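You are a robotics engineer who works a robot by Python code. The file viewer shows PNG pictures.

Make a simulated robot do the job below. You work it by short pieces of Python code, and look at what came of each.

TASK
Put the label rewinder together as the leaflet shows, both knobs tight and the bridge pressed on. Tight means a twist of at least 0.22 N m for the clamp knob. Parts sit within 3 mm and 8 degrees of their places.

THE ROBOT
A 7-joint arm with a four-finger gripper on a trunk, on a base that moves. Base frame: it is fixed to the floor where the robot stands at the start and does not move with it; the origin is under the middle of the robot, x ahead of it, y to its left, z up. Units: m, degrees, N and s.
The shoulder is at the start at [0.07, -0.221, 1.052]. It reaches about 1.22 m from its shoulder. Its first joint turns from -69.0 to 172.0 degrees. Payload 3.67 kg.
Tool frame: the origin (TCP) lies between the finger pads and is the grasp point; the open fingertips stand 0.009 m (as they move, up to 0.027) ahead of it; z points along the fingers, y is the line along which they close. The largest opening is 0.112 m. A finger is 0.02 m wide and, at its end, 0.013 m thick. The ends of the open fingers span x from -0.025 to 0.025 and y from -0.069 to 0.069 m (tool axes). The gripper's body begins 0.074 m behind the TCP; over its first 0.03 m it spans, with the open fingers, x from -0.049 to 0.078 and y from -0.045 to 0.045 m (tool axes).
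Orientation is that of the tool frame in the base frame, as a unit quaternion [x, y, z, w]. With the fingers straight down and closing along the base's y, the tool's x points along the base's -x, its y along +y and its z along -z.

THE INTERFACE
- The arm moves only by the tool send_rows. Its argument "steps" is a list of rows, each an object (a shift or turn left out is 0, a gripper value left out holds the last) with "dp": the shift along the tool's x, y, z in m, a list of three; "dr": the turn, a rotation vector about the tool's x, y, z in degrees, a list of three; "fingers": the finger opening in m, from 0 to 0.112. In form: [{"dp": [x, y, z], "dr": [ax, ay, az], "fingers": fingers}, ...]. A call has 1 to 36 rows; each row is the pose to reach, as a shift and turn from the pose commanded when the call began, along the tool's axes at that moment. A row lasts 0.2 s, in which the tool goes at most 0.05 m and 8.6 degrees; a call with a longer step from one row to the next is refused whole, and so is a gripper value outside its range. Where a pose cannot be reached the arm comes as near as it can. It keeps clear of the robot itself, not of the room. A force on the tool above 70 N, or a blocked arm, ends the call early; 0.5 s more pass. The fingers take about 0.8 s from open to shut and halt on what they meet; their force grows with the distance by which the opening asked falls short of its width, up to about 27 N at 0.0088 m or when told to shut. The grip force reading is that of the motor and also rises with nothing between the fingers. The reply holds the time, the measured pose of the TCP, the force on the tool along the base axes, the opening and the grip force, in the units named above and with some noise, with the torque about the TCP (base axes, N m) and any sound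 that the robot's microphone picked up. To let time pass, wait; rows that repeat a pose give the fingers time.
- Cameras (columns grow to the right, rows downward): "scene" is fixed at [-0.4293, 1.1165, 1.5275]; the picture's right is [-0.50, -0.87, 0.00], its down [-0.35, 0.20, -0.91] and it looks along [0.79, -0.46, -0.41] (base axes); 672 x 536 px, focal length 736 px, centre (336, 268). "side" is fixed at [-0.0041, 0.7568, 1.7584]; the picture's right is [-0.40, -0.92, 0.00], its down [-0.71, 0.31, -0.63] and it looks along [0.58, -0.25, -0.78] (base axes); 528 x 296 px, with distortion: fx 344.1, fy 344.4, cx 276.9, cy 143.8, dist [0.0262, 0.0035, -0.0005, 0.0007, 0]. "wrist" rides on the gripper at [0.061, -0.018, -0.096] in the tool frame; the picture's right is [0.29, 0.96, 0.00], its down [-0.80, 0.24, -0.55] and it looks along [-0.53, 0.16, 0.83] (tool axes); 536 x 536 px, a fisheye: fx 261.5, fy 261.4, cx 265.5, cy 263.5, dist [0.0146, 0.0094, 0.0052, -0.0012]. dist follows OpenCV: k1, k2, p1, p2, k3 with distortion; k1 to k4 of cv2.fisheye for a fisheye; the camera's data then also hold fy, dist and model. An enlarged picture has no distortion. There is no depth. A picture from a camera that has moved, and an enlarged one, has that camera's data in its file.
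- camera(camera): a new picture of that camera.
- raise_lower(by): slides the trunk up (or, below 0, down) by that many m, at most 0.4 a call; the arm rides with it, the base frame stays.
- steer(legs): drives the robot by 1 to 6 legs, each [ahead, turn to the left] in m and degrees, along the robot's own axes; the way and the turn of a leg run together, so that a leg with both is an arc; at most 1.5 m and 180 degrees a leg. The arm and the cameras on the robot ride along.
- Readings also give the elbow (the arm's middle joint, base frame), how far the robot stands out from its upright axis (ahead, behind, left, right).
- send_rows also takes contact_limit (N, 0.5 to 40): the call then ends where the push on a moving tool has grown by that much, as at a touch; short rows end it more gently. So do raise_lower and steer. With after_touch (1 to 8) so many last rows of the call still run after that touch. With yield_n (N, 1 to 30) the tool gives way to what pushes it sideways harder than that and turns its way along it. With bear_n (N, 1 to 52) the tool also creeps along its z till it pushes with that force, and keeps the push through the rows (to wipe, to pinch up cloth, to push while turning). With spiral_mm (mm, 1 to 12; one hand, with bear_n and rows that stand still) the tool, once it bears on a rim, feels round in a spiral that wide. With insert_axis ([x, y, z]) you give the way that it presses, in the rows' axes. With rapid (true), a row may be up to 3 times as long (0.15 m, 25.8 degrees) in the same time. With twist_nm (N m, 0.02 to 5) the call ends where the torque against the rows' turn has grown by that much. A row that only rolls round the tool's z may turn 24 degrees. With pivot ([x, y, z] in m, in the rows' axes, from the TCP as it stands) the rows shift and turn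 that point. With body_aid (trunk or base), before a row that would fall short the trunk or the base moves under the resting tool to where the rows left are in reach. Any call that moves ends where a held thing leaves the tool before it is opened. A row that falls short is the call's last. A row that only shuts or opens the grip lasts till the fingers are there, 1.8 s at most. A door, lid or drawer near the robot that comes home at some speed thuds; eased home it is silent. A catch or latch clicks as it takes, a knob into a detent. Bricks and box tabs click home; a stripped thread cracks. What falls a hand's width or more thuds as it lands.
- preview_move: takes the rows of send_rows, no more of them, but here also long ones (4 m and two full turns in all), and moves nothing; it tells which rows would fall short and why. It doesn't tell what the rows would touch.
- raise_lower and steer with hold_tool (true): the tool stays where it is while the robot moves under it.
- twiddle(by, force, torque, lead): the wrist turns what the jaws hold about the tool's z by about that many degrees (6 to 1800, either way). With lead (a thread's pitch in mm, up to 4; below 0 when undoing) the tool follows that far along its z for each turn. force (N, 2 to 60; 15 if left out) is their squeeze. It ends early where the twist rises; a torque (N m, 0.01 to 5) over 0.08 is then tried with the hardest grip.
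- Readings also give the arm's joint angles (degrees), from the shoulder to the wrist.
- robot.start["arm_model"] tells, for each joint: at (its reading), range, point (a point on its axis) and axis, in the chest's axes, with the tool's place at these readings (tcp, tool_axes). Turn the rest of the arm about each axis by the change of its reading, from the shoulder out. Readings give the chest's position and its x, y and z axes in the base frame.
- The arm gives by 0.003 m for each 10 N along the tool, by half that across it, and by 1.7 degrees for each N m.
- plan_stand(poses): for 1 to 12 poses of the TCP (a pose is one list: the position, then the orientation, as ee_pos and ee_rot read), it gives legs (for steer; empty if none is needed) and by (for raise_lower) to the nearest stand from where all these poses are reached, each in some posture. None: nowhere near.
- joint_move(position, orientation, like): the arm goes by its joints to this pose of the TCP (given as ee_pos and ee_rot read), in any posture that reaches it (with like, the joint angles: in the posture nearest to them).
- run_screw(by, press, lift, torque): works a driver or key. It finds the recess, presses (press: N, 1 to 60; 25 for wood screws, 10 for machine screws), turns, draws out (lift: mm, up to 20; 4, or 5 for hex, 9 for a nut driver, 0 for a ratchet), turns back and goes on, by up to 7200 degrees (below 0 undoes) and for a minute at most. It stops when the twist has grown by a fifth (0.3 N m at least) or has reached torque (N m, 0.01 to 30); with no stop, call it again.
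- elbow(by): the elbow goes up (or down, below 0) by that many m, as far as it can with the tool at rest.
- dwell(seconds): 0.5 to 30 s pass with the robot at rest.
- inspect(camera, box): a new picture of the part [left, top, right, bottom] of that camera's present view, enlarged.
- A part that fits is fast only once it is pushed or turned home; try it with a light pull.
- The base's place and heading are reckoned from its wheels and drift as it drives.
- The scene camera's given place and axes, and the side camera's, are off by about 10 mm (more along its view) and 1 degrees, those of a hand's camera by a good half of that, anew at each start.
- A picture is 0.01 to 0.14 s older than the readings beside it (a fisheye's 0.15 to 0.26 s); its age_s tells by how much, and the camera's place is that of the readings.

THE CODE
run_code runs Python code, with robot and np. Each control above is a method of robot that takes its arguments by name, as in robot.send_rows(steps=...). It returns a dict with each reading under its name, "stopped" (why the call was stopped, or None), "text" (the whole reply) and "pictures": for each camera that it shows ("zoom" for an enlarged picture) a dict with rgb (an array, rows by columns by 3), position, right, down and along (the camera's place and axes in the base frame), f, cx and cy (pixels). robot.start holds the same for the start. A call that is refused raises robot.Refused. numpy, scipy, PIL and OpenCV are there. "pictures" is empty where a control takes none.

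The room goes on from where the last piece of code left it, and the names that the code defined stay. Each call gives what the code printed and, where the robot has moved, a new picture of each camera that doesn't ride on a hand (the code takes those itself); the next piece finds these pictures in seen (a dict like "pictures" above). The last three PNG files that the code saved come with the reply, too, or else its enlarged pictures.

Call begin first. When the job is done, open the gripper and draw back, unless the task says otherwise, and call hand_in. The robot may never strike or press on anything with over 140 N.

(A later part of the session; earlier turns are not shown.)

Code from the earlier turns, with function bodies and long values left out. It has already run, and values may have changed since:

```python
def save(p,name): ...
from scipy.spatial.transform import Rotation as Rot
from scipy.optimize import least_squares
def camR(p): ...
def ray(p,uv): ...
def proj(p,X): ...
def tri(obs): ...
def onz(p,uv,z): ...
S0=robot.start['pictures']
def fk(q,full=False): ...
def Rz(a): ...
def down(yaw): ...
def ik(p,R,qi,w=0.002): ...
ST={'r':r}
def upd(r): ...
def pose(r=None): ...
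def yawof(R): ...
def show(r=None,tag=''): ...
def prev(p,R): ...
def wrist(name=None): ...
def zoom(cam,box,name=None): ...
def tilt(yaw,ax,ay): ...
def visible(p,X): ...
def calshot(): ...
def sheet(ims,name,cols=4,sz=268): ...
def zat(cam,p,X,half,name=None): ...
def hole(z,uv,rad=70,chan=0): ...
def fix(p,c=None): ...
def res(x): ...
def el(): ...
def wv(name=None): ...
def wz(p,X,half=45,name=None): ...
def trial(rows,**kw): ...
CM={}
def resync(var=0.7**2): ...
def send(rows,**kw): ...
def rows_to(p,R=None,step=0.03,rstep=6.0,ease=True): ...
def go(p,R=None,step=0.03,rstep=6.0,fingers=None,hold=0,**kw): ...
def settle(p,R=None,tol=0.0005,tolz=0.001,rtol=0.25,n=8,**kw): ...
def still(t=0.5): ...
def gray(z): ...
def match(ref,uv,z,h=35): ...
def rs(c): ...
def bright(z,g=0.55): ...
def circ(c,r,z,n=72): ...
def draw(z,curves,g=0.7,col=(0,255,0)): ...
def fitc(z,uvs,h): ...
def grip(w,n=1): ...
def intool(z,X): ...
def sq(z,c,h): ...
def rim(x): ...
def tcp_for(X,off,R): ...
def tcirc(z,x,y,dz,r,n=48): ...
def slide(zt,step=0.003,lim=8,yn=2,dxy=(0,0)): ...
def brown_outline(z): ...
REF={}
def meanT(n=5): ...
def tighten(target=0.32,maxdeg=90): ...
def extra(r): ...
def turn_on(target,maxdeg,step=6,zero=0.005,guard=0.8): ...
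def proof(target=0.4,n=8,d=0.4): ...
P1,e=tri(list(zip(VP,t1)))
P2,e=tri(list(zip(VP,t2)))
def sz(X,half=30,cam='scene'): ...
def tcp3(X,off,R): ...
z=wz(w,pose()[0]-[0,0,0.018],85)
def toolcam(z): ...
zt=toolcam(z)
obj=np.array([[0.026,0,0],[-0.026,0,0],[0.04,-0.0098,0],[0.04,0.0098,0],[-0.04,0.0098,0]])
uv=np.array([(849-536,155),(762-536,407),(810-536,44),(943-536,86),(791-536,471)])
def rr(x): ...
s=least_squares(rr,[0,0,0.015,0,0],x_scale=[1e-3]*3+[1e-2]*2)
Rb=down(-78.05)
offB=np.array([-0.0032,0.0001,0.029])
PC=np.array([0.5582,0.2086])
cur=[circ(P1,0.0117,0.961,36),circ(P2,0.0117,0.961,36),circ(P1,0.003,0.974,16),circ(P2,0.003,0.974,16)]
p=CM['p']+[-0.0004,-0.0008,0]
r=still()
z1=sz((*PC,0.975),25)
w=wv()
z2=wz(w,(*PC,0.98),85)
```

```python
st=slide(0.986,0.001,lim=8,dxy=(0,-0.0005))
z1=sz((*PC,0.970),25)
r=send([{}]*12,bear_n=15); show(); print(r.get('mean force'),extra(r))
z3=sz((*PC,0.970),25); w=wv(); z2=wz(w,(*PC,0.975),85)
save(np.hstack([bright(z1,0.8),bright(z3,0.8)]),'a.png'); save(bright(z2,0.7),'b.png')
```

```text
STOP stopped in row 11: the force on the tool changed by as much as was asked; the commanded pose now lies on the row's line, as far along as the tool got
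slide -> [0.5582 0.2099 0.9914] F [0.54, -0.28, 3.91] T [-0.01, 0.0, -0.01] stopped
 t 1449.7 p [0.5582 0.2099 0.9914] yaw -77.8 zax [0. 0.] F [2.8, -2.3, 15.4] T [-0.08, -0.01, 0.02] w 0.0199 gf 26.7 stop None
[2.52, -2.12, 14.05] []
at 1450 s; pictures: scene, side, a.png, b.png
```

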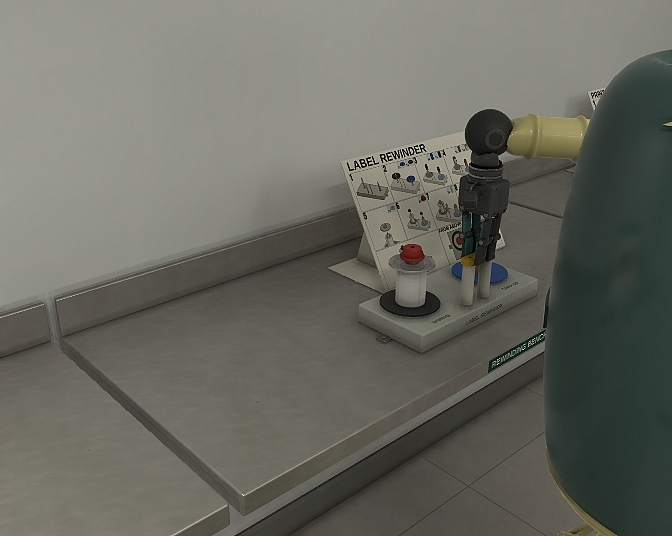

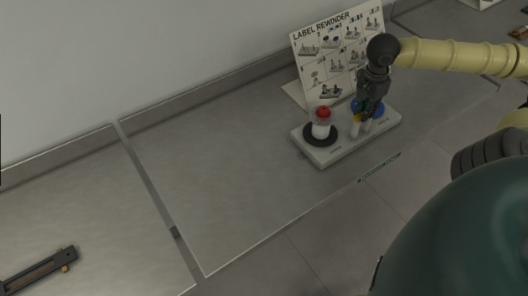

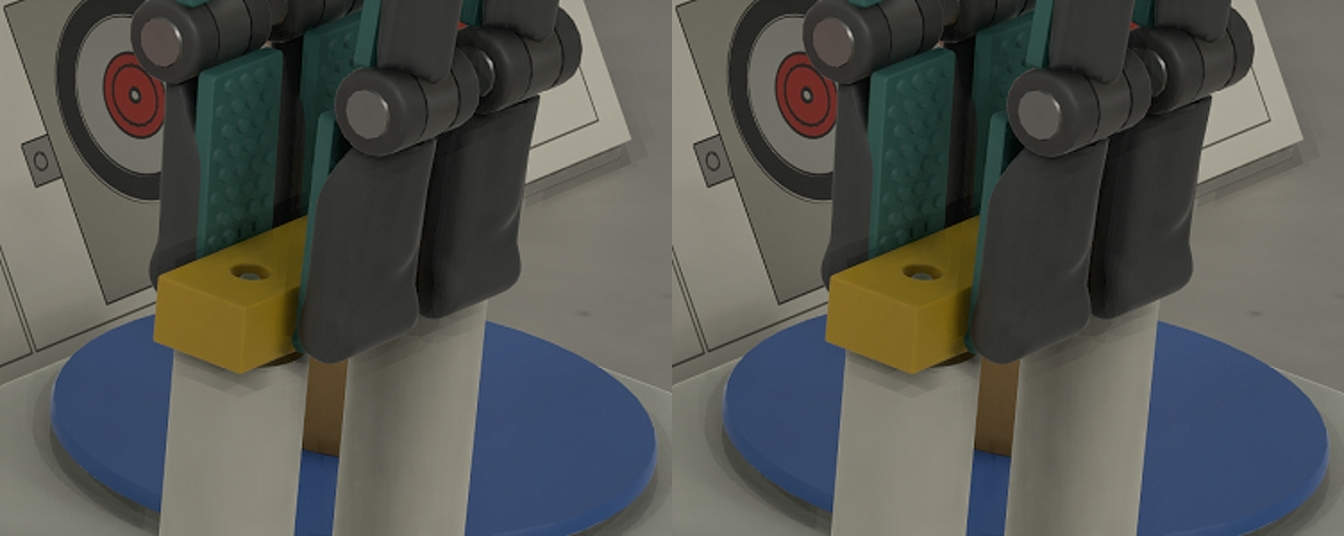

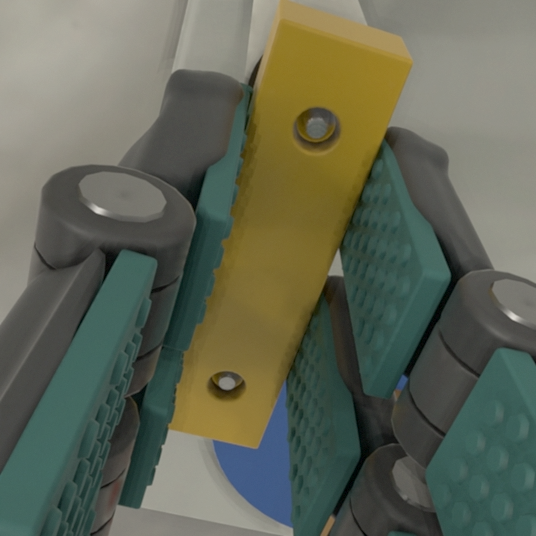

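```python
ims=[z3]
for f_ in (22,30):
    r=send([{}]*10,bear_n=f_); show(); print(r.get('mean force'),extra(r))
    ims.append(zoom('scene',[448,235,508,285]))
z4=sz((*PC,0.970),25); w=wv(); z5=wz(w,(*PC,0.975),85)
save(np.hstack([bright(z3,0.8),bright(z4,0.8)]),'a.png'); save(np.hstack([bright(z2,0.7),bright(z5,0.7)]),'b.png')
```

```text
t 1451.9 p [0.5581 0.2099 0.9913] yaw -77.8 zax [ 0.0044 -0.001 ] F [2.7, -3.3, 22.9] T [-0.07, 0.01, -0.01] w 0.0199 gf 26.7 stop None
[2.62, -2.82, 20.92] []
 t 1454.1 p [0.558  0.2099 0.9912] yaw -77.9 zax [ 0.0072 -0.0007] F [2.6, -4.0, 29.6] T [-0.05, -0.05, -0.02] w 0.0199 gf 26.3 stop None
[2.8, -3.64, 29.24] []
at 1454 s; pictures: scene, side, a.png, b.png
```

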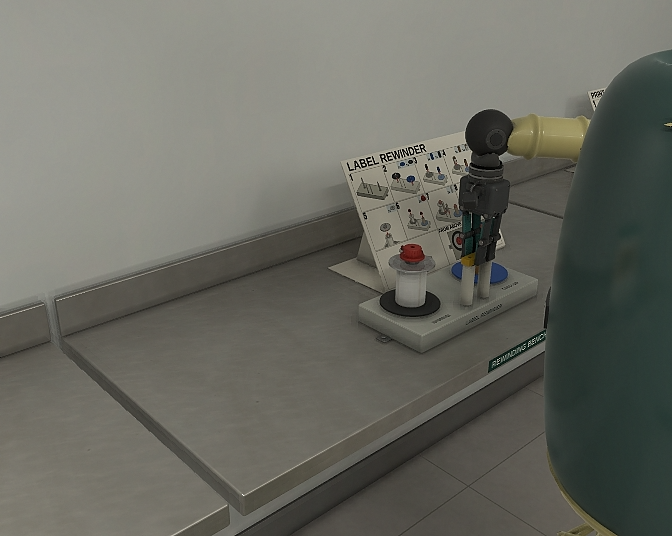

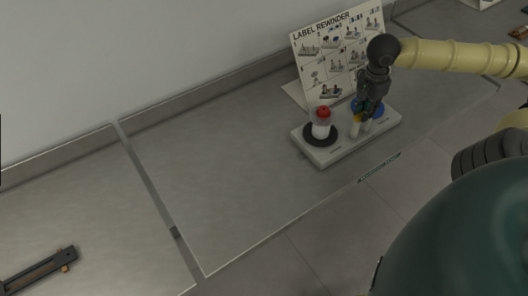

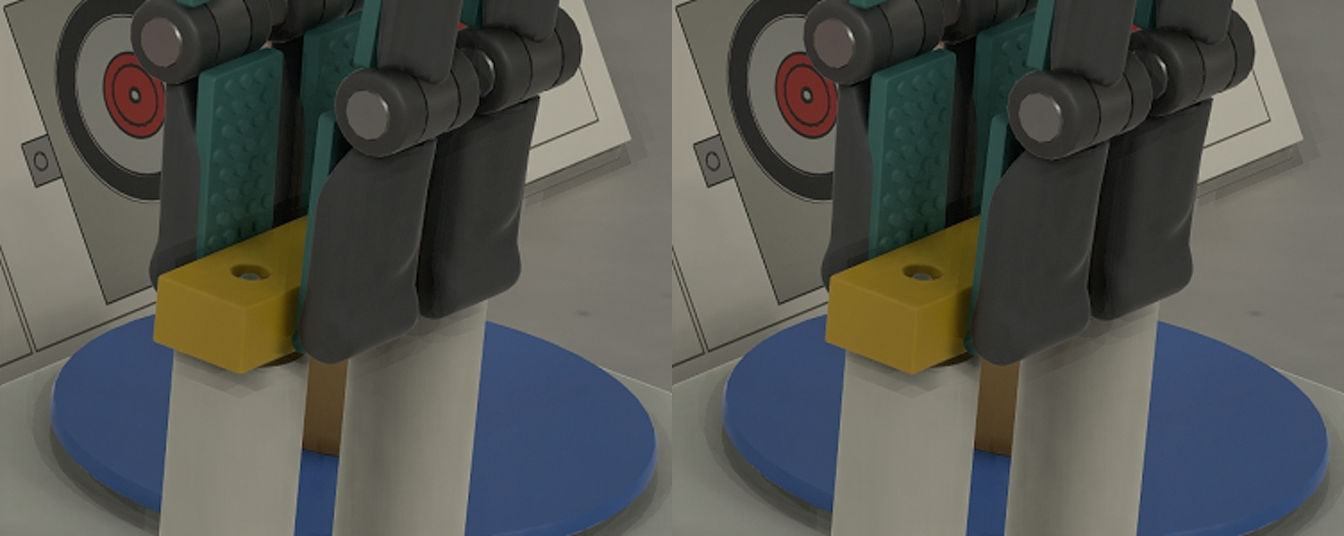

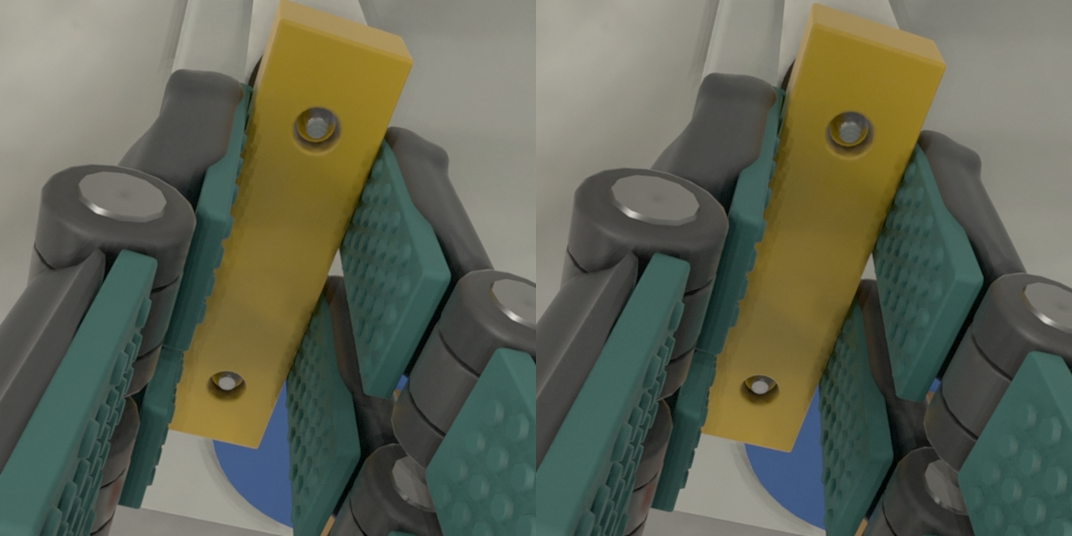

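```python
r=send([{}]*10,bear_n=2); show(); print(r.get('mean force'),extra(r))
r=grip(0.036); show(); print(extra(r))
p=pose()[0]
go((p[0],p[1],1.06),None,step=0.008); still()
REF['b0']=zoom('scene',[453,238,503,278],'a.png')
REF['b0s']=zoom('side',[340,100,386,126],'b.png')
```

```text
t 1456.4 p [0.5581 0.2099 0.9912] yaw -77.8 zax [0.0028 0.0003] F [2.7, 0.1, 4.3] T [-0.06, -0.06, -0.01] w 0.0199 gf 27.2 stop None
[1.1, -1.7, 4.35] []
 t 1457.8 p [0.5557 0.2088 0.9916] yaw -77.8 zax [0. 0.] F [-0.1, 0.5, 0.1] T [0.01, -0.03, 0.02] w 0.0357 gf 0.0 stop None
[]
at 1461 s; pictures: scene, side, a.png, b.png
```

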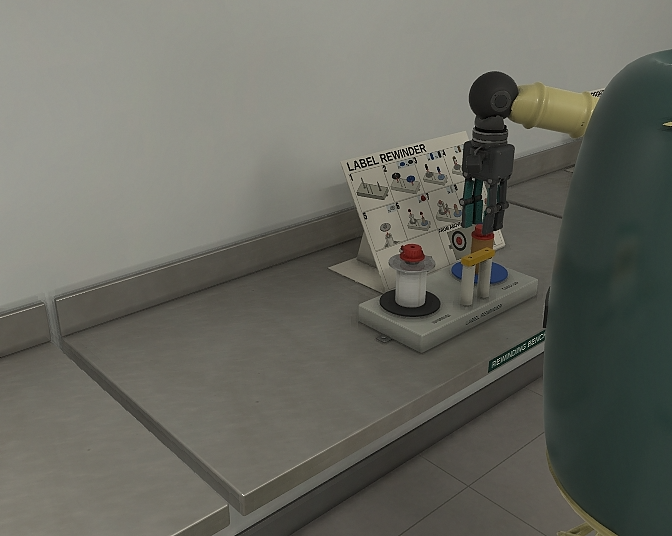

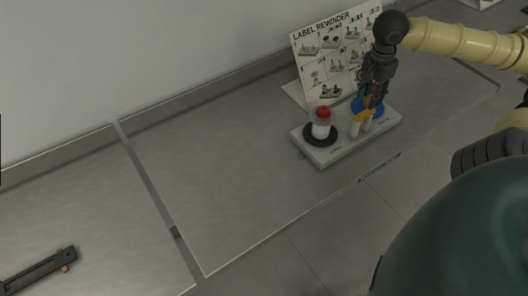

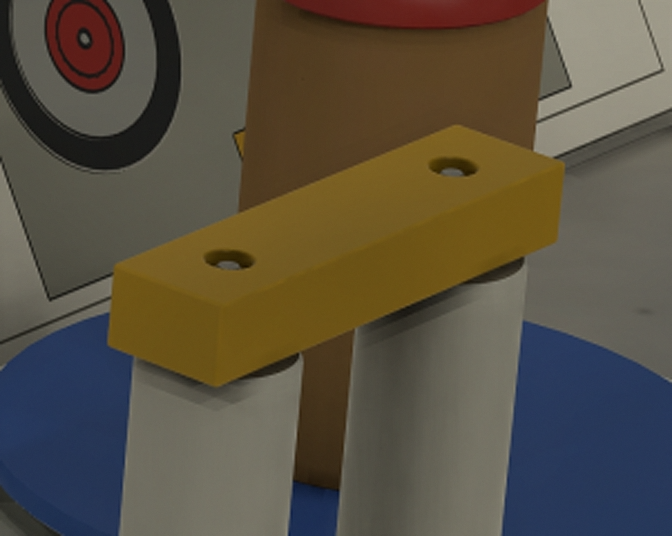

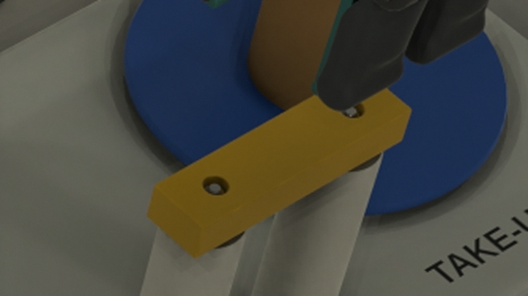

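```python
grip(0.0); show()
settle((0.5582,0.2086,1.010),Rb,tol=0.0008,step=0.01)
r=go((0.5582,0.2086,0.995),None,step=0.001,contact_limit=4); show()
for f_ in (20,40):
    r=send([{}]*12,bear_n=f_); show(); print(r.get('mean force'),extra(r))
zp=zoom('scene',[453,238,503,278])
r=send([{}]*12,bear_n=2); show(); print(extra(r))
p=pose()[0]
go((p[0],p[1],1.06),None,step=0.008); still()
REF['b1']=zoom('scene',[453,238,503,278])
save(np.hstack([REF['b0']['rgb'],REF['b1']['rgb']]),'a.png'); save(zp,'b.png')
print(match(REF['b0'],(230,261),REF['b1'],28),match(REF['b0'],(452,167),REF['b1'],28))
```

```text
t 1461.9 p [0.5546 0.2093 1.0577] yaw -77.8 zax [0. 0.] F [-0.1, 0.6, -0.1] T [0.0, -0.01, -0.01] w 0.0002 gf 21.8 stop None
STOP stopped in row 11: the force on the tool changed by as much as was asked; the commanded pose now lies on the row's line, as far along as the tool got
 t 1467.8 p [0.5581 0.2084 1.002 ] yaw -77.8 zax [0. 0.] F [1.4, -0.3, 2.0] T [-0.01, 0.0, 0.03] w 0.0002 gf 19.8 stop stopped in row 11: the force on the tool changed by as much as was asked; the commanded pose now lies on the row's line, as far along as the tool got
 t 1470.3 p [0.5579 0.2083 1.002 ] yaw -77.8 zax [0.0028 0.0003] F [2.3, -1.7, 19.9] T [-0.05, 0.0, 0.03] w 0.0002 gf 19.7 stop None
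[2.51, -2.39, 18.46] []
 t 1473.0 p [0.5579 0.2084 1.002 ] yaw -77.8 zax [ 0.0016 -0.0013] F [3.7, -4.3, 40.0] T [-0.01, -0.04, -0.04] w 0.0002 gf 19.0 stop None
[3.68, -5.17, 38.3] []
 t 1475.5 p [0.5569 0.2064 1.0004] yaw -77.7 zax [-0.0069 -0.0022] F [-1.2, 0.8, 3.7] T [0.01, -0.02, -0.01] w 0.0002 gf 22.4 stop None
[]
(array([230.0055, 260.9569], dtype=float32), 0.9984933733940125) (array([451.9805, 167.0165], dtype=float32), 0.9992901682853699)
at 1479 s; pictures: scene, side, a.png, b.png
```

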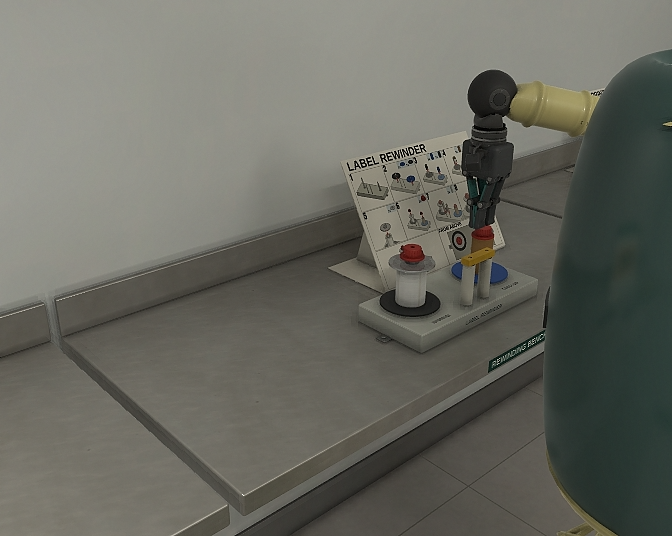

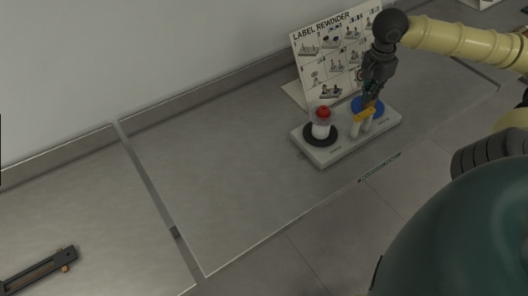

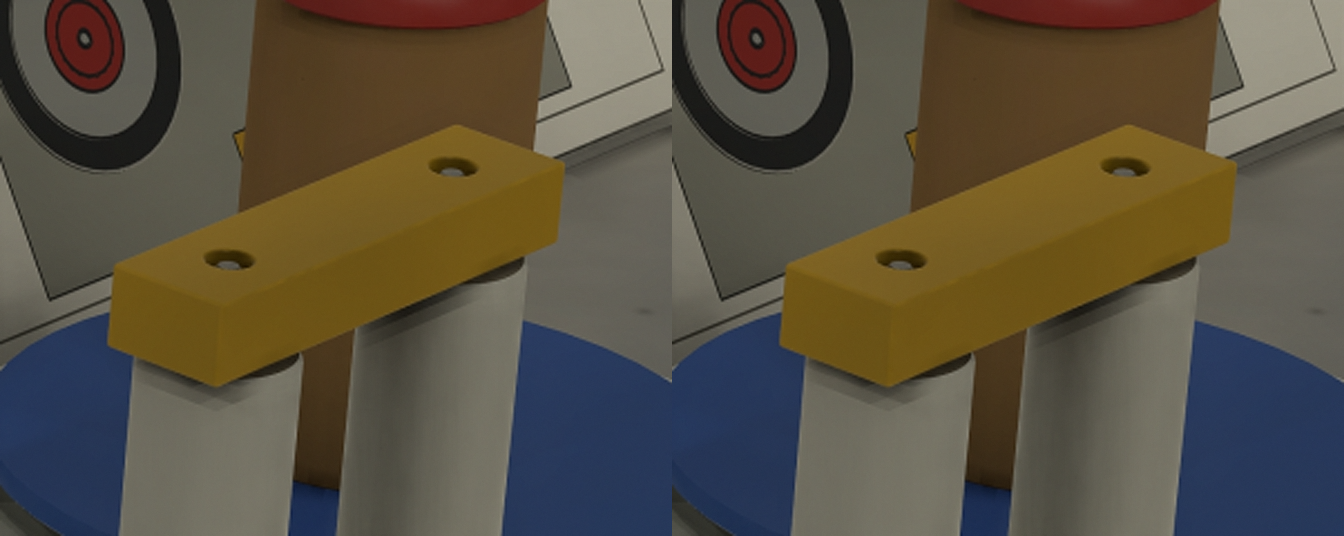

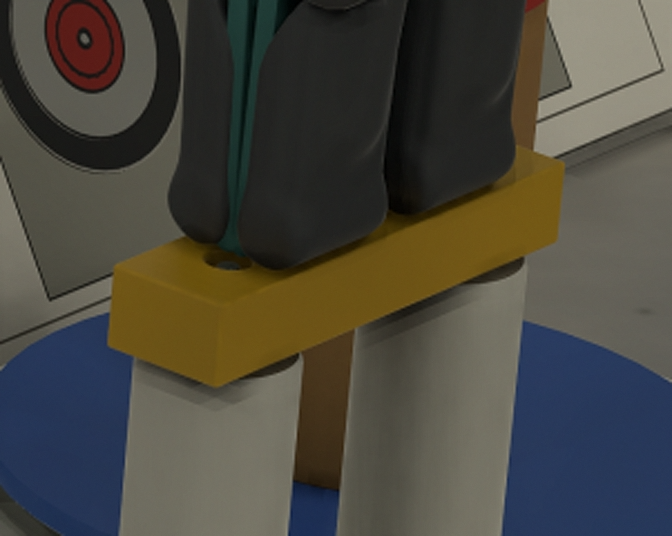

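```python
grip(0.034)
settle((0.5582,0.2086,1.015),Rb,tol=0.0008,step=0.01)
r=go((0.5582,0.2086,0.9945),None,step=0.002,contact_limit=4); show()
grip(0.0); r=still(); show(); print(r['mean force'])
r=send([{}]*5,yield_n=1); r=still(); show(); print(r['mean force'])
p=CM['p']
r=go((p[0],p[1],p[2]+0.004),None,step=0.0005,contact_limit=4); show(); print(extra(r))
r=still(); print(r['mean force'])
zp=zoom('scene',[453,238,503,278],'a.png')
print(match(REF['b0'],(150,320),zp,28))
```

```text
t 1487.0 p [0.5581 0.2085 0.9938] yaw -78.4 zax [ 0.0015 -0.0013] F [-0.3, -0.4, 0.0] T [-0.01, 0.02, -0.01] w 0.0341 gf 0.1 stop None
 t 1488.0 p [0.5577 0.2075 0.9933] yaw -78.2 zax [ 0.0016 -0.0013] F [-2.9, -0.9, -0.4] T [-0.04, 0.08, 0.1] w 0.0199 gf 27.1 stop None
[-2.6, -0.43, 0.28]
 t 1489.7 p [0.5583 0.2084 0.9932] yaw -78.4 zax [ 0.0015 -0.0013] F [-0.3, -0.6, 0.7] T [-0.01, -0.02, 0.02] w 0.0199 gf 27.1 stop None
[0.32, -0.48, 0.25]
 t 1491.8 p [0.5566 0.2088 0.9977] yaw -78.4 zax [ 0.0044 -0.001 ] F [-0.3, -0.3, -0.1] T [-0.01, -0.01, 0.0] w 0.0199 gf 26.4 stop None
[]
[-0.35, 0.16, -0.45]
(array([141.7851, 290.4473], dtype=float32), 0.8566349148750305)
at 1492 s; pictures: scene, side, a.png
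```

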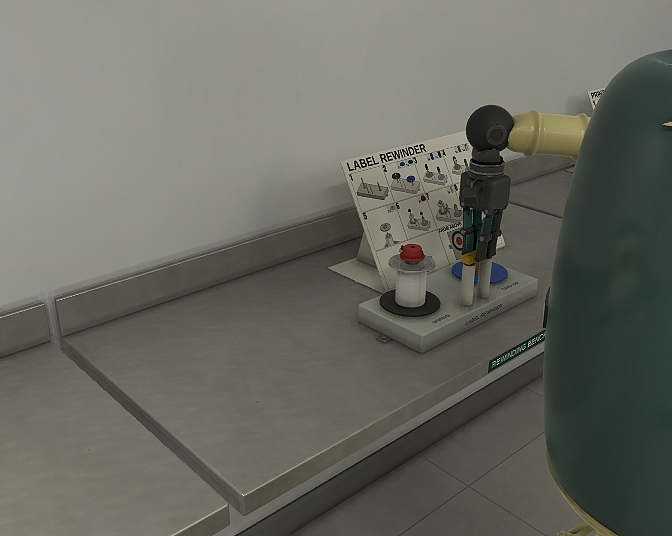

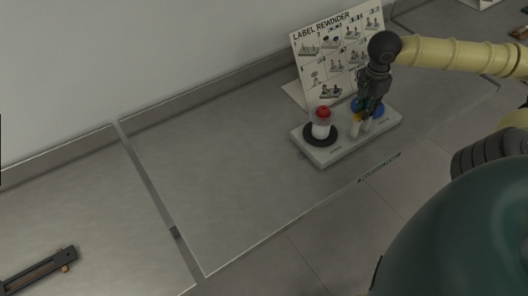

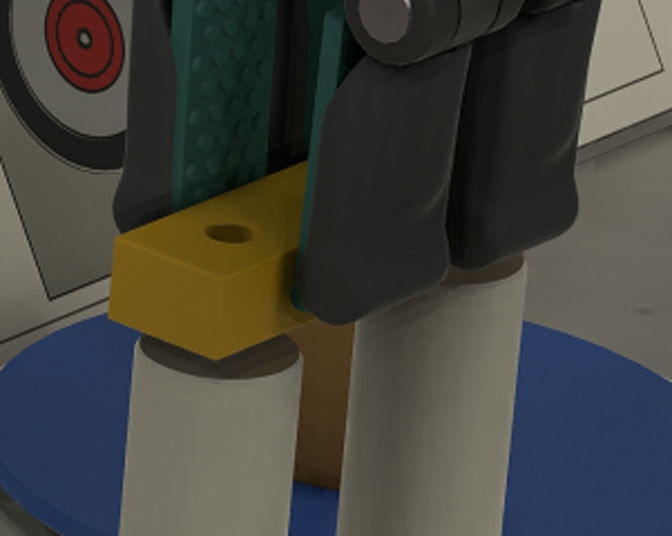

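```python
bb=[453,238,503,278]
def lift_mm():
    zz=zoom('scene',bb); uv,mx=match(zp,(229,234),zz,26); return round(float((261-uv[1])/6.55),2),round(mx,2)
print('start',lift_mm())
for f_ in (1,1.5,2,3,4,6,9):
    r=send([{}]*10,bear_n=f_); print(f_,'z',pose()[0],'F',r.get('mean force'),'lift',lift_mm(),extra(r))
zz=zoom('scene',bb,'a.png')
```

```text
start (4.12, 1.0)
1 z [0.557  0.2076 0.9946] F [-0.02, -0.05, -0.11] lift (0.39, 0.98) []
1.5 z [0.5591 0.2081 0.9935] F [-0.37, 0.0, 1.28] lift (-0.5, 0.9) []
2 z [0.5574 0.2072 0.9943] F [-0.45, 0.44, 2.01] lift (-0.71, 0.87) []
3 z [0.5574 0.2073 0.9943] F [-0.28, -0.27, 2.79] lift (-0.7, 0.87) []
4 z [0.5574 0.2072 0.9943] F [-0.25, -0.18, 3.99] lift (-0.75, 0.86) []
6 z [0.5576 0.2071 0.9943] F [-0.32, -0.45, 5.91] lift (-0.76, 0.86) []
9 z [0.5576 0.2073 0.9943] F [-0.11, 0.2, 9.15] lift (-0.68, 0.87) []
at 1508 s; pictures: scene, side, a.png
```

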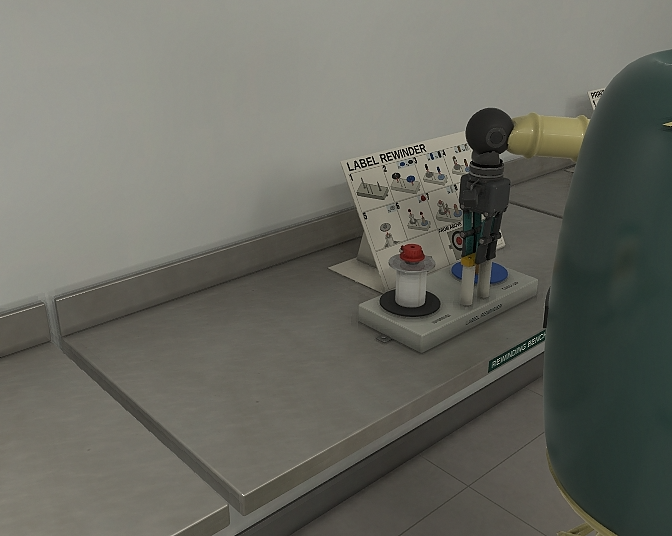

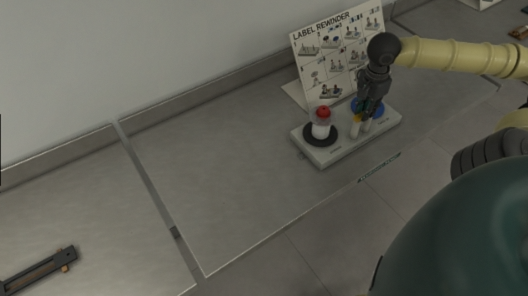

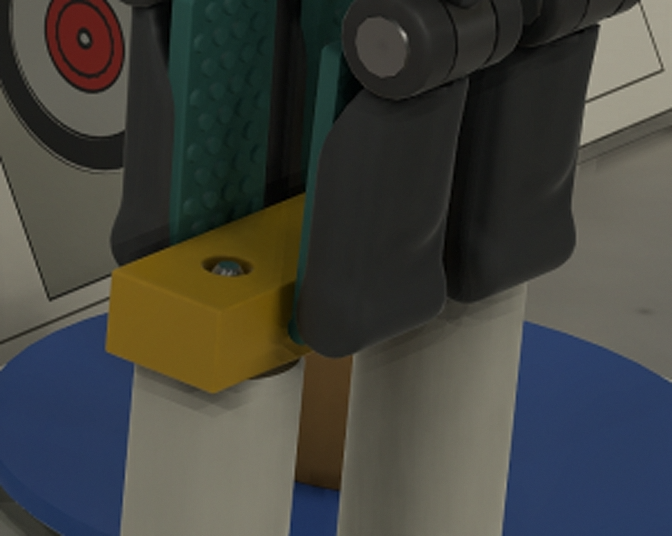

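```python
def corner(zz): 
    uv,mx=match(REF['b0'],(135,300),zz,34); return (uv-[135,300]).round(1),round(mx,2)
print('z4 hole vs b0 hole',proj(REF['b0'],S0['scene']['position']+ray(dict(z4,position=S0['scene']['position'],right=S0['scene']['right'],down=S0['scene']['down'],along=S0['scene']['along']),(249,272))))
print('now',corner(zz))
for f_ in (14,20,28,36):
    r=send([{}]*10,bear_n=f_); zz=zoom('scene',bb); print(f_,'z',pose()[0],'F',r.get('mean force'),'lift',lift_mm(),corner(zz),extra(r))
w=wv(); z5=wz(w,(*PC,0.975),85)
save(zz,'a.png'); save(bright(z5,0.7),'b.png')
```

```text
z4 hole vs b0 hole [227.1909 259.6257]
now (array([-2.2,  0.9]), 0.86)
14 z [0.5576 0.2073 0.9943] F [-0.75, -0.14, 13.79] lift (-0.69, 0.87) (array([-2.3,  0.9]), 0.86) []
20 z [0.5576 0.2073 0.9943] F [-0.24, -0.32, 18.87] lift (-0.72, 0.86) (array([-2.5,  0.9]), 0.86) []
28 z [0.5577 0.2075 0.9942] F [0.05, -1.84, 27.19] lift (-0.66, 0.87) (array([-4.6,  2.1]), 0.88) []
36 z [0.5567 0.2085 0.9874] F [-0.66, -2.07, 32.75] lift (-0.9, 0.83) (array([-3.4,  1.8]), 0.76) []
at 1517 s; pictures: scene, side, a.png, b.png
```

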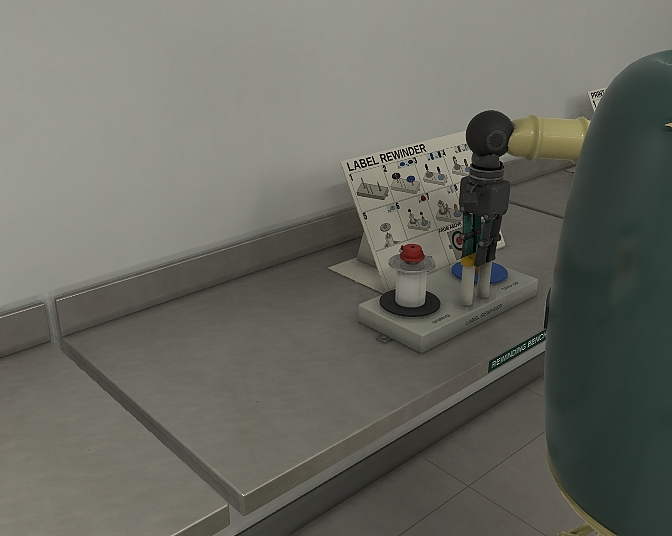

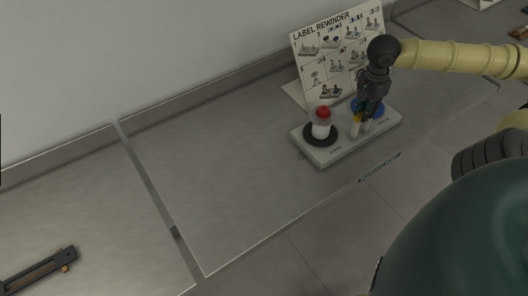

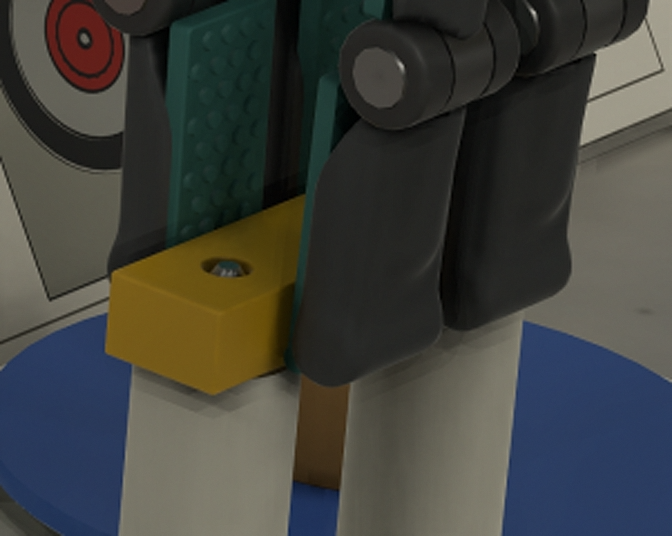

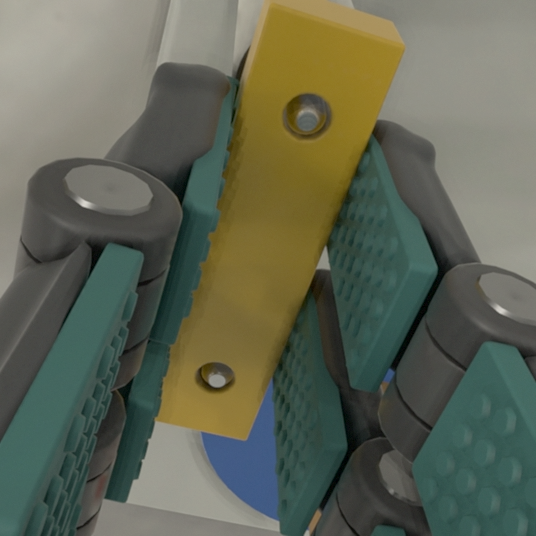

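```python
r=send([{}]*12,bear_n=2); show(); print(r.get('mean force'),extra(r))
r=grip(0.038); show(); print(extra(r))
p=pose()[0]
go((p[0],p[1],1.06),None,step=0.008); still()
REF['b2']=zoom('scene',bb)
save(np.hstack([REF['b0']['rgb'],REF['b2']['rgb']]),'a.png')
for uv in [(230,261),(452,167),(217,380),(555,240),(457,130)]: print(uv,match(REF['b0'],uv,REF['b2'],20))
```

```text
t 1519.2 p [0.557  0.2076 0.988 ] yaw -78.4 zax [0.0028 0.0003] F [-0.9, 1.7, 2.6] T [-0.02, -0.02, -0.01] w 0.0199 gf 26.6 stop None
[-0.49, 0.75, 5.23] []
 t 1519.9 p [0.5587 0.2082 0.9881] yaw -78.4 zax [0.0028 0.0003] F [0.3, -0.7, -0.2] T [0.01, 0.0, 0.01] w 0.0375 gf 0.1 stop None
[]
(230, 261) (array([314.4584, 488.1205], dtype=float32), 0.81035315990448)
(452, 167) (array([314.6912, 486.8174], dtype=float32), 0.797173261642456)
(217, 380) (array([213.0757, 385.7675], dtype=float32), 0.9656765460968018)
(555, 240) (array([555.2987, 247.2304], dtype=float32), 0.9874078631401062)
(457, 130) (array([457.7457, 136.8149], dtype=float32), 0.9982800483703613)
at 1523 s; pictures: scene, side, a.png
```

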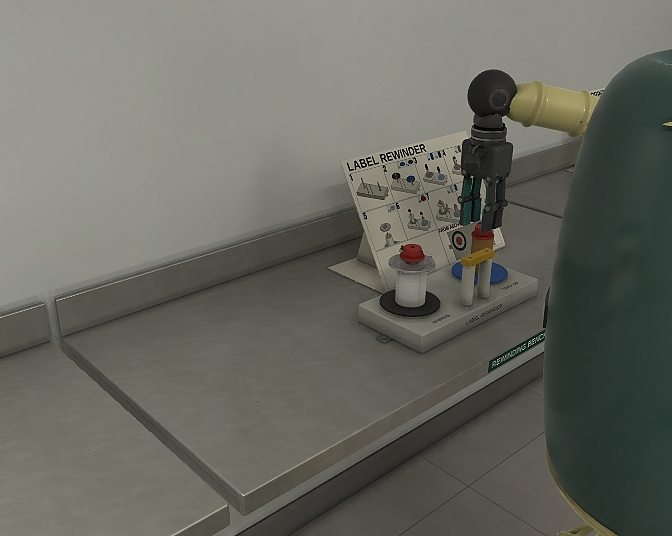

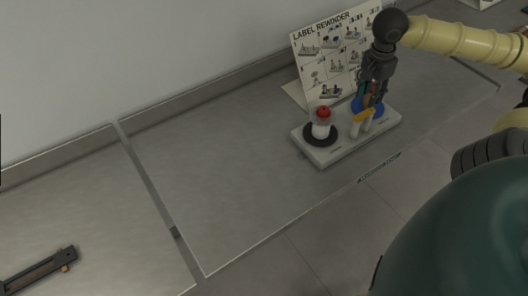

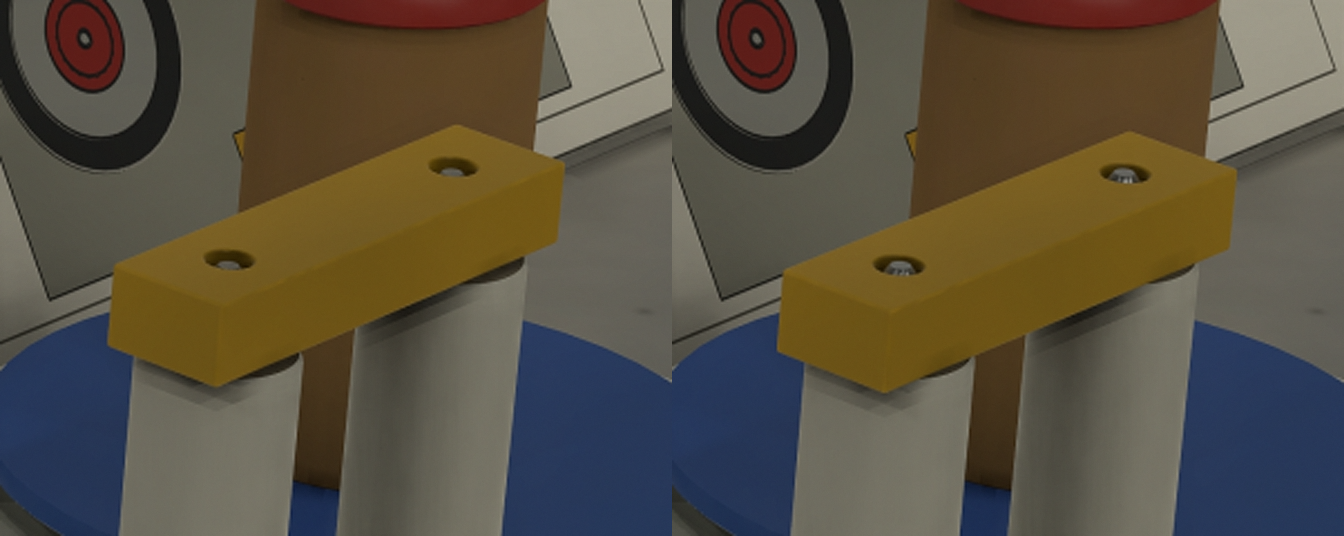

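```python
grip(0.034)
settle((0.5580,0.2084,1.015),Rb,tol=0.0008,step=0.01)
r=go((0.5580,0.2084,0.9935),None,step=0.002,contact_limit=4); show()
grip(0.0); r=still(); show(); print(r['mean force'])
r=send([{}]*5,yield_n=1); r=still(); show(); print(r['mean force'])
G0=pose(); p=CM['p']
r=go((p[0],p[1],p[2]+0.022),None,step=0.001,contact_limit=6,yield_n=1.5); show(); print(extra(r))
r=still(1.0); print(r['mean force'])
za=zoom('scene',bb); w=wv(); z=wz(w,pose()[0]-[0,0,0.018],85)
save(za,'a.png'); save(bright(z,0.7),'b.png')
```

```text
t 1531.3 p [0.5576 0.2082 0.9945] yaw -78.4 zax [0.0013 0.0015] F [0.0, 0.6, -0.9] T [-0.01, -0.05, 0.0] w 0.0334 gf 0.1 stop None
 t 1532.6 p [0.5566 0.2076 0.9948] yaw -78.1 zax [-0.0003  0.0028] F [-0.7, 0.8, 0.9] T [0.06, 0.06, 0.03] w 0.02 gf 26.9 stop None
[-1.4, 1.15, 0.42]
 t 1534.4 p [0.5566 0.2076 0.9948] yaw -78.1 zax [-0.0016  0.0013] F [1.7, -3.6, 1.8] T [-0.05, -0.02, 0.03] w 0.02 gf 27.0 stop None
[1.14, -2.77, 1.96]
STOP stopped in row 3: the force on the tool changed by as much as was asked; the commanded pose now lies on the row's line, as far along as the tool got
 t 1535.5 p [0.5577 0.2078 0.9941] yaw -78.1 zax [-0.0003  0.0028] F [-0.4, -0.4, -0.1] T [0.0, 0.01, 0.01] w 0.02 gf 26.7 stop stopped in row 3: the force on the tool changed by as much as was asked; the commanded pose now lies on the row's line, as far along as the tool got
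['heard: pop', "stopped in row 3: the force on the tool changed by as much as was asked; the commanded pose now lies on the row's line, as far along as the tool got"]
[0.43, 0.39, -0.15]
at 1537 s; pictures: scene, side, a.png, b.png
```

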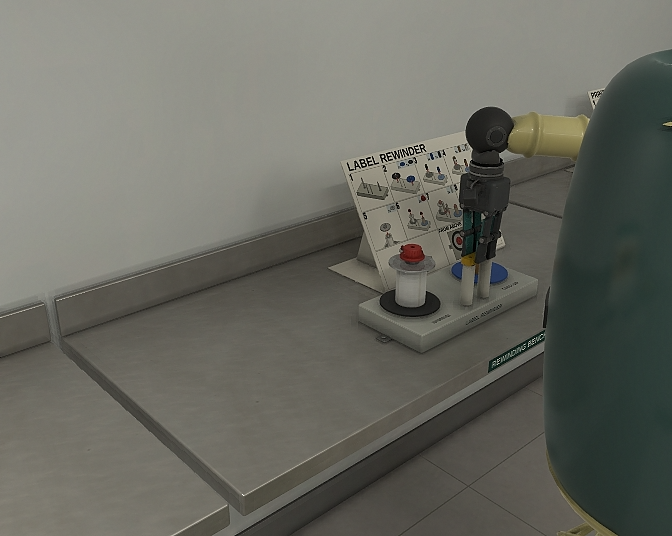

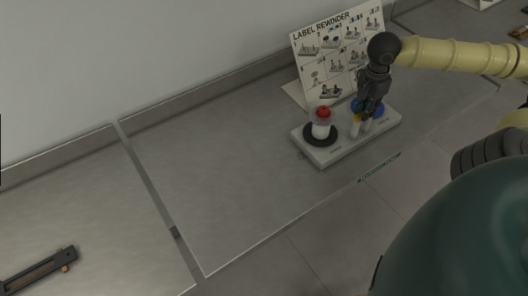

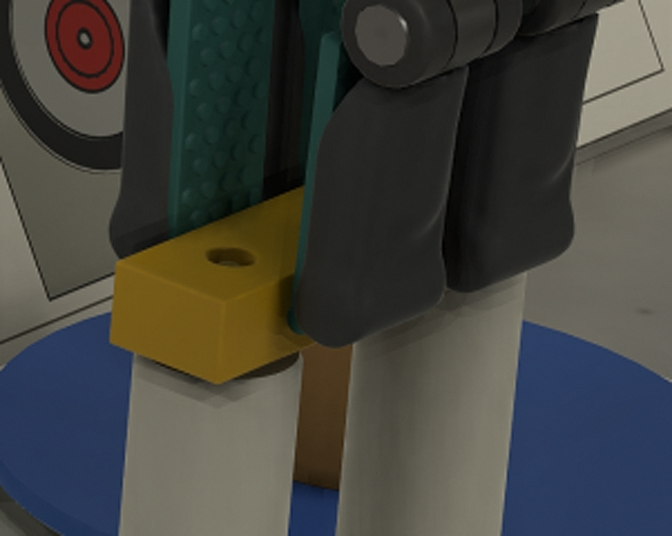

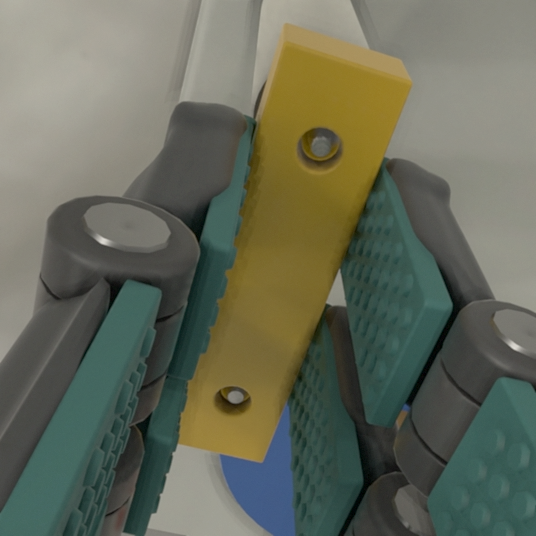

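```python
def upd(r):
    ST['r']=r
    for l in r['text'].split('\n'):
        if l.startswith('heard'): print('  >>>',l,'at',r['time'])
    return r
p=CM['p']
r=go((p[0],p[1],p[2]+0.004),None,step=0.001,contact_limit=6); show(); print(lift_mm())
for f_ in (1,2,3,5,8,12,17,22,26):
    r=send([{}]*10,bear_n=f_); print(f_,'z',pose()[0],'F',r.get('mean force'),'lift',lift_mm(),extra(r))
r=send([{}]*12,bear_n=3); print('unload',pose()[0],r['ft_force'],lift_mm())
zz=zoom('scene',bb,'a.png')
```

```text
t 1538.0 p [0.5569 0.2074 0.9983] yaw -78.1 zax [0.0025 0.0031] F [-0.2, 0.2, -0.2] T [-0.02, -0.02, 0.02] w 0.02 gf 26.7 stop None
(3.73, 0.99)
1 z [0.5568 0.2077 0.9957] F [1.29, 0.36, 0.21] lift (1.53, 1.0) []
2 z [0.5565 0.2075 0.9932] F [1.32, 0.23, 1.21] lift (-0.59, 0.91) []
3 z [0.5562 0.2078 0.9932] F [1.57, -0.04, 2.95] lift (-0.75, 0.87) []
5 z [0.5562 0.2078 0.9932] F [2.14, -0.38, 4.73] lift (-0.79, 0.87) []
8 z [0.5562 0.2079 0.9932] F [1.86, -0.52, 7.68] lift (-0.82, 0.86) []
12 z [0.5563 0.2078 0.9932] F [0.56, -0.22, 11.54] lift (-0.76, 0.86) []
17 z [0.5563 0.2079 0.9932] F [0.77, -0.64, 16.86] lift (-0.8, 0.86) []
22 z [0.5562 0.2079 0.9932] F [1.07, -1.34, 21.67] lift (-0.83, 0.84) []
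26 z [0.5562 0.208  0.9931] F [0.64, -1.64, 25.13] lift (-0.84, 0.84) []
unload [0.5563 0.2078 0.9932] [2.3, -0.6, 3.9] (-0.69, 0.87)
at 1561 s; pictures: scene, side, a.png
```

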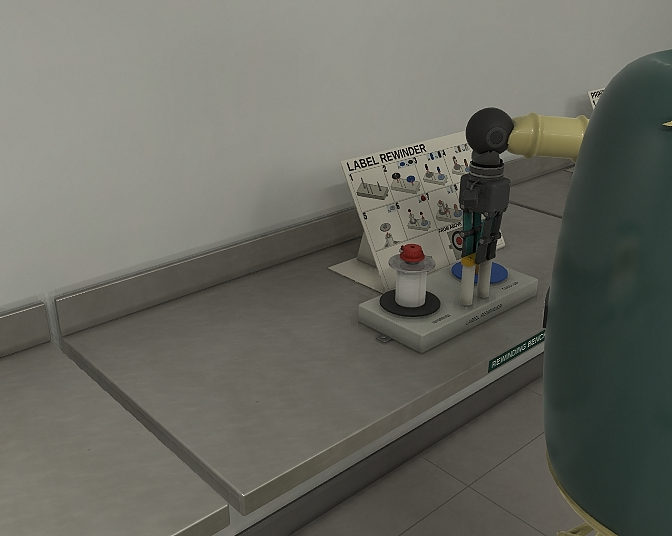

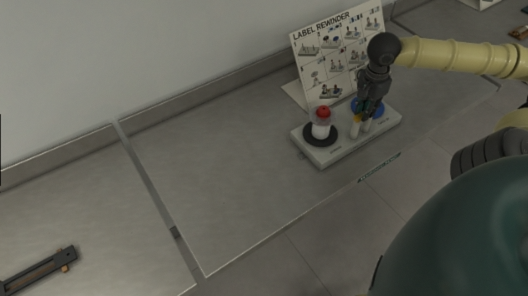

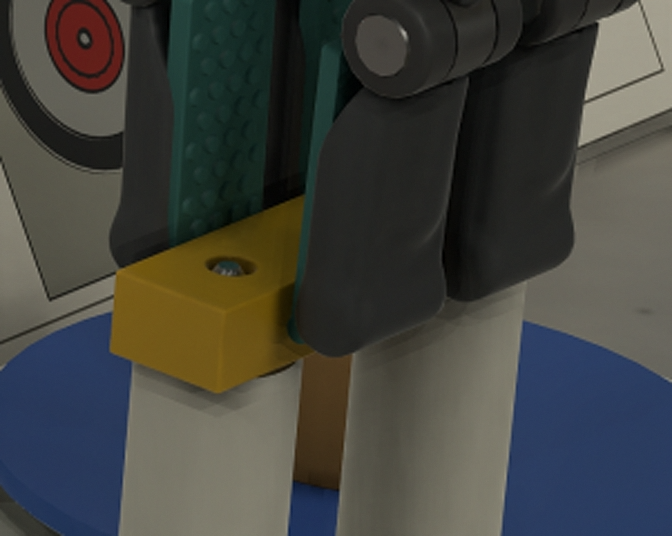

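```python
r=send([{}]*8,bear_n=2,insert_axis=[0,0,-1]); print('z',pose()[0],'F',r['ft_force'],r.get('mean force'),'lift',lift_mm(),extra(r))
r=still(1.0); print(r['mean force'],lift_mm())
zz=zoom('scene',bb,'a.png')
```

```text
z [0.5576 0.2077 0.9952] F [1.5, 0.4, -1.2] [1.66, 0.25, -0.18] lift (1.57, 1.0) []
[1.12, 0.18, -0.52] (2.35, 0.99)
at 1563 s; pictures: scene, side, a.png
```

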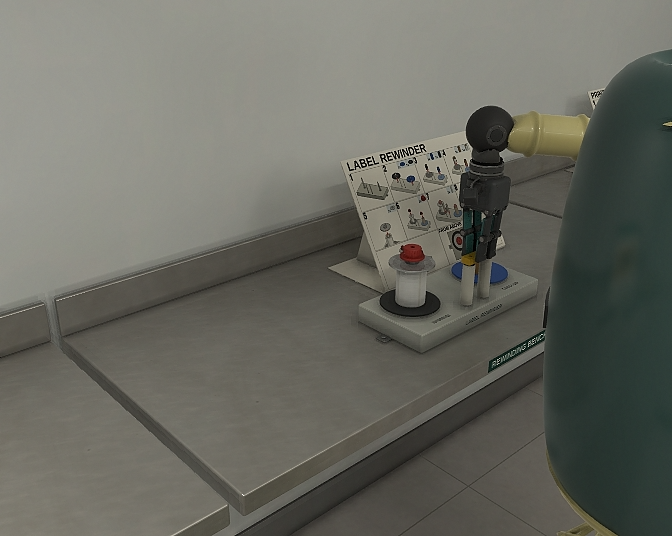

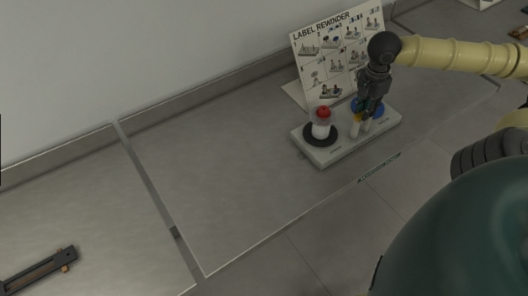

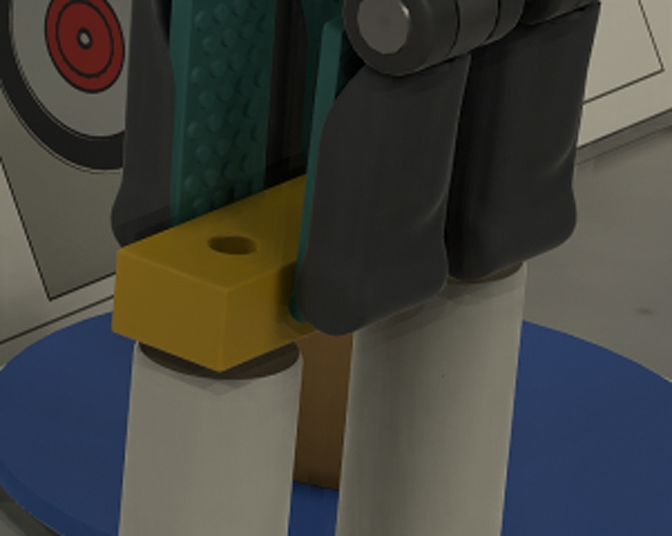

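```python
p=CM['p']
r=go((p[0],p[1],1.018),None,step=0.002,contact_limit=6); show(); print(extra(r))
r=still(1.0); print(r['mean force'])
w=wv(); z=wz(w,pose()[0]-[0,0,0.018],85); zt=toolcam(z); save(bright(z,0.7),'b.png')
za=zoom('scene',bb)
settle((0.5570,0.2077,1.011),None,tol=0.0006); show()
r=go((0.5570,0.2077,1.000),None,step=0.001,contact_limit=4); show(); print(extra(r),lift_mm())
zb=zoom('scene',bb); save(np.hstack([za['rgb'],zb['rgb']]),'a.png')
```

```text
t 1566.1 p [0.5585 0.2096 1.0193] yaw -78.3 zax [0.0025 0.0031] F [0.5, 1.0, 0.3] T [-0.01, 0.03, 0.01] w 0.02 gf 26.9 stop None
[]
[0.1, 0.22, -0.18]
 t 1570.4 p [0.5568 0.2077 1.0105] yaw -78.3 zax [-0.0003  0.0028] F [0.2, -1.0, 0.5] T [-0.02, 0.03, 0.02] w 0.02 gf 26.5 stop None
STOP stopped in row 10: the force on the tool changed by as much as was asked; the commanded pose now lies on the row's line, as far along as the tool got
 t 1573.0 p [0.5585 0.2081 1.0021] yaw -78.2 zax [0.001  0.0044] F [-0.7, 3.5, -0.8] T [0.05, 0.04, 0.0] w 0.02 gf 27.3 stop stopped in row 10: the force on the tool changed by as much as was asked; the commanded pose now lies on the row's line, as far along as the tool got
["stopped in row 10: the force on the tool changed by as much as was asked; the commanded pose now lies on the row's line, as far along as the tool got"] (9.11, 0.99)
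at 1573 s; pictures: scene, side, b.png, a.png
```

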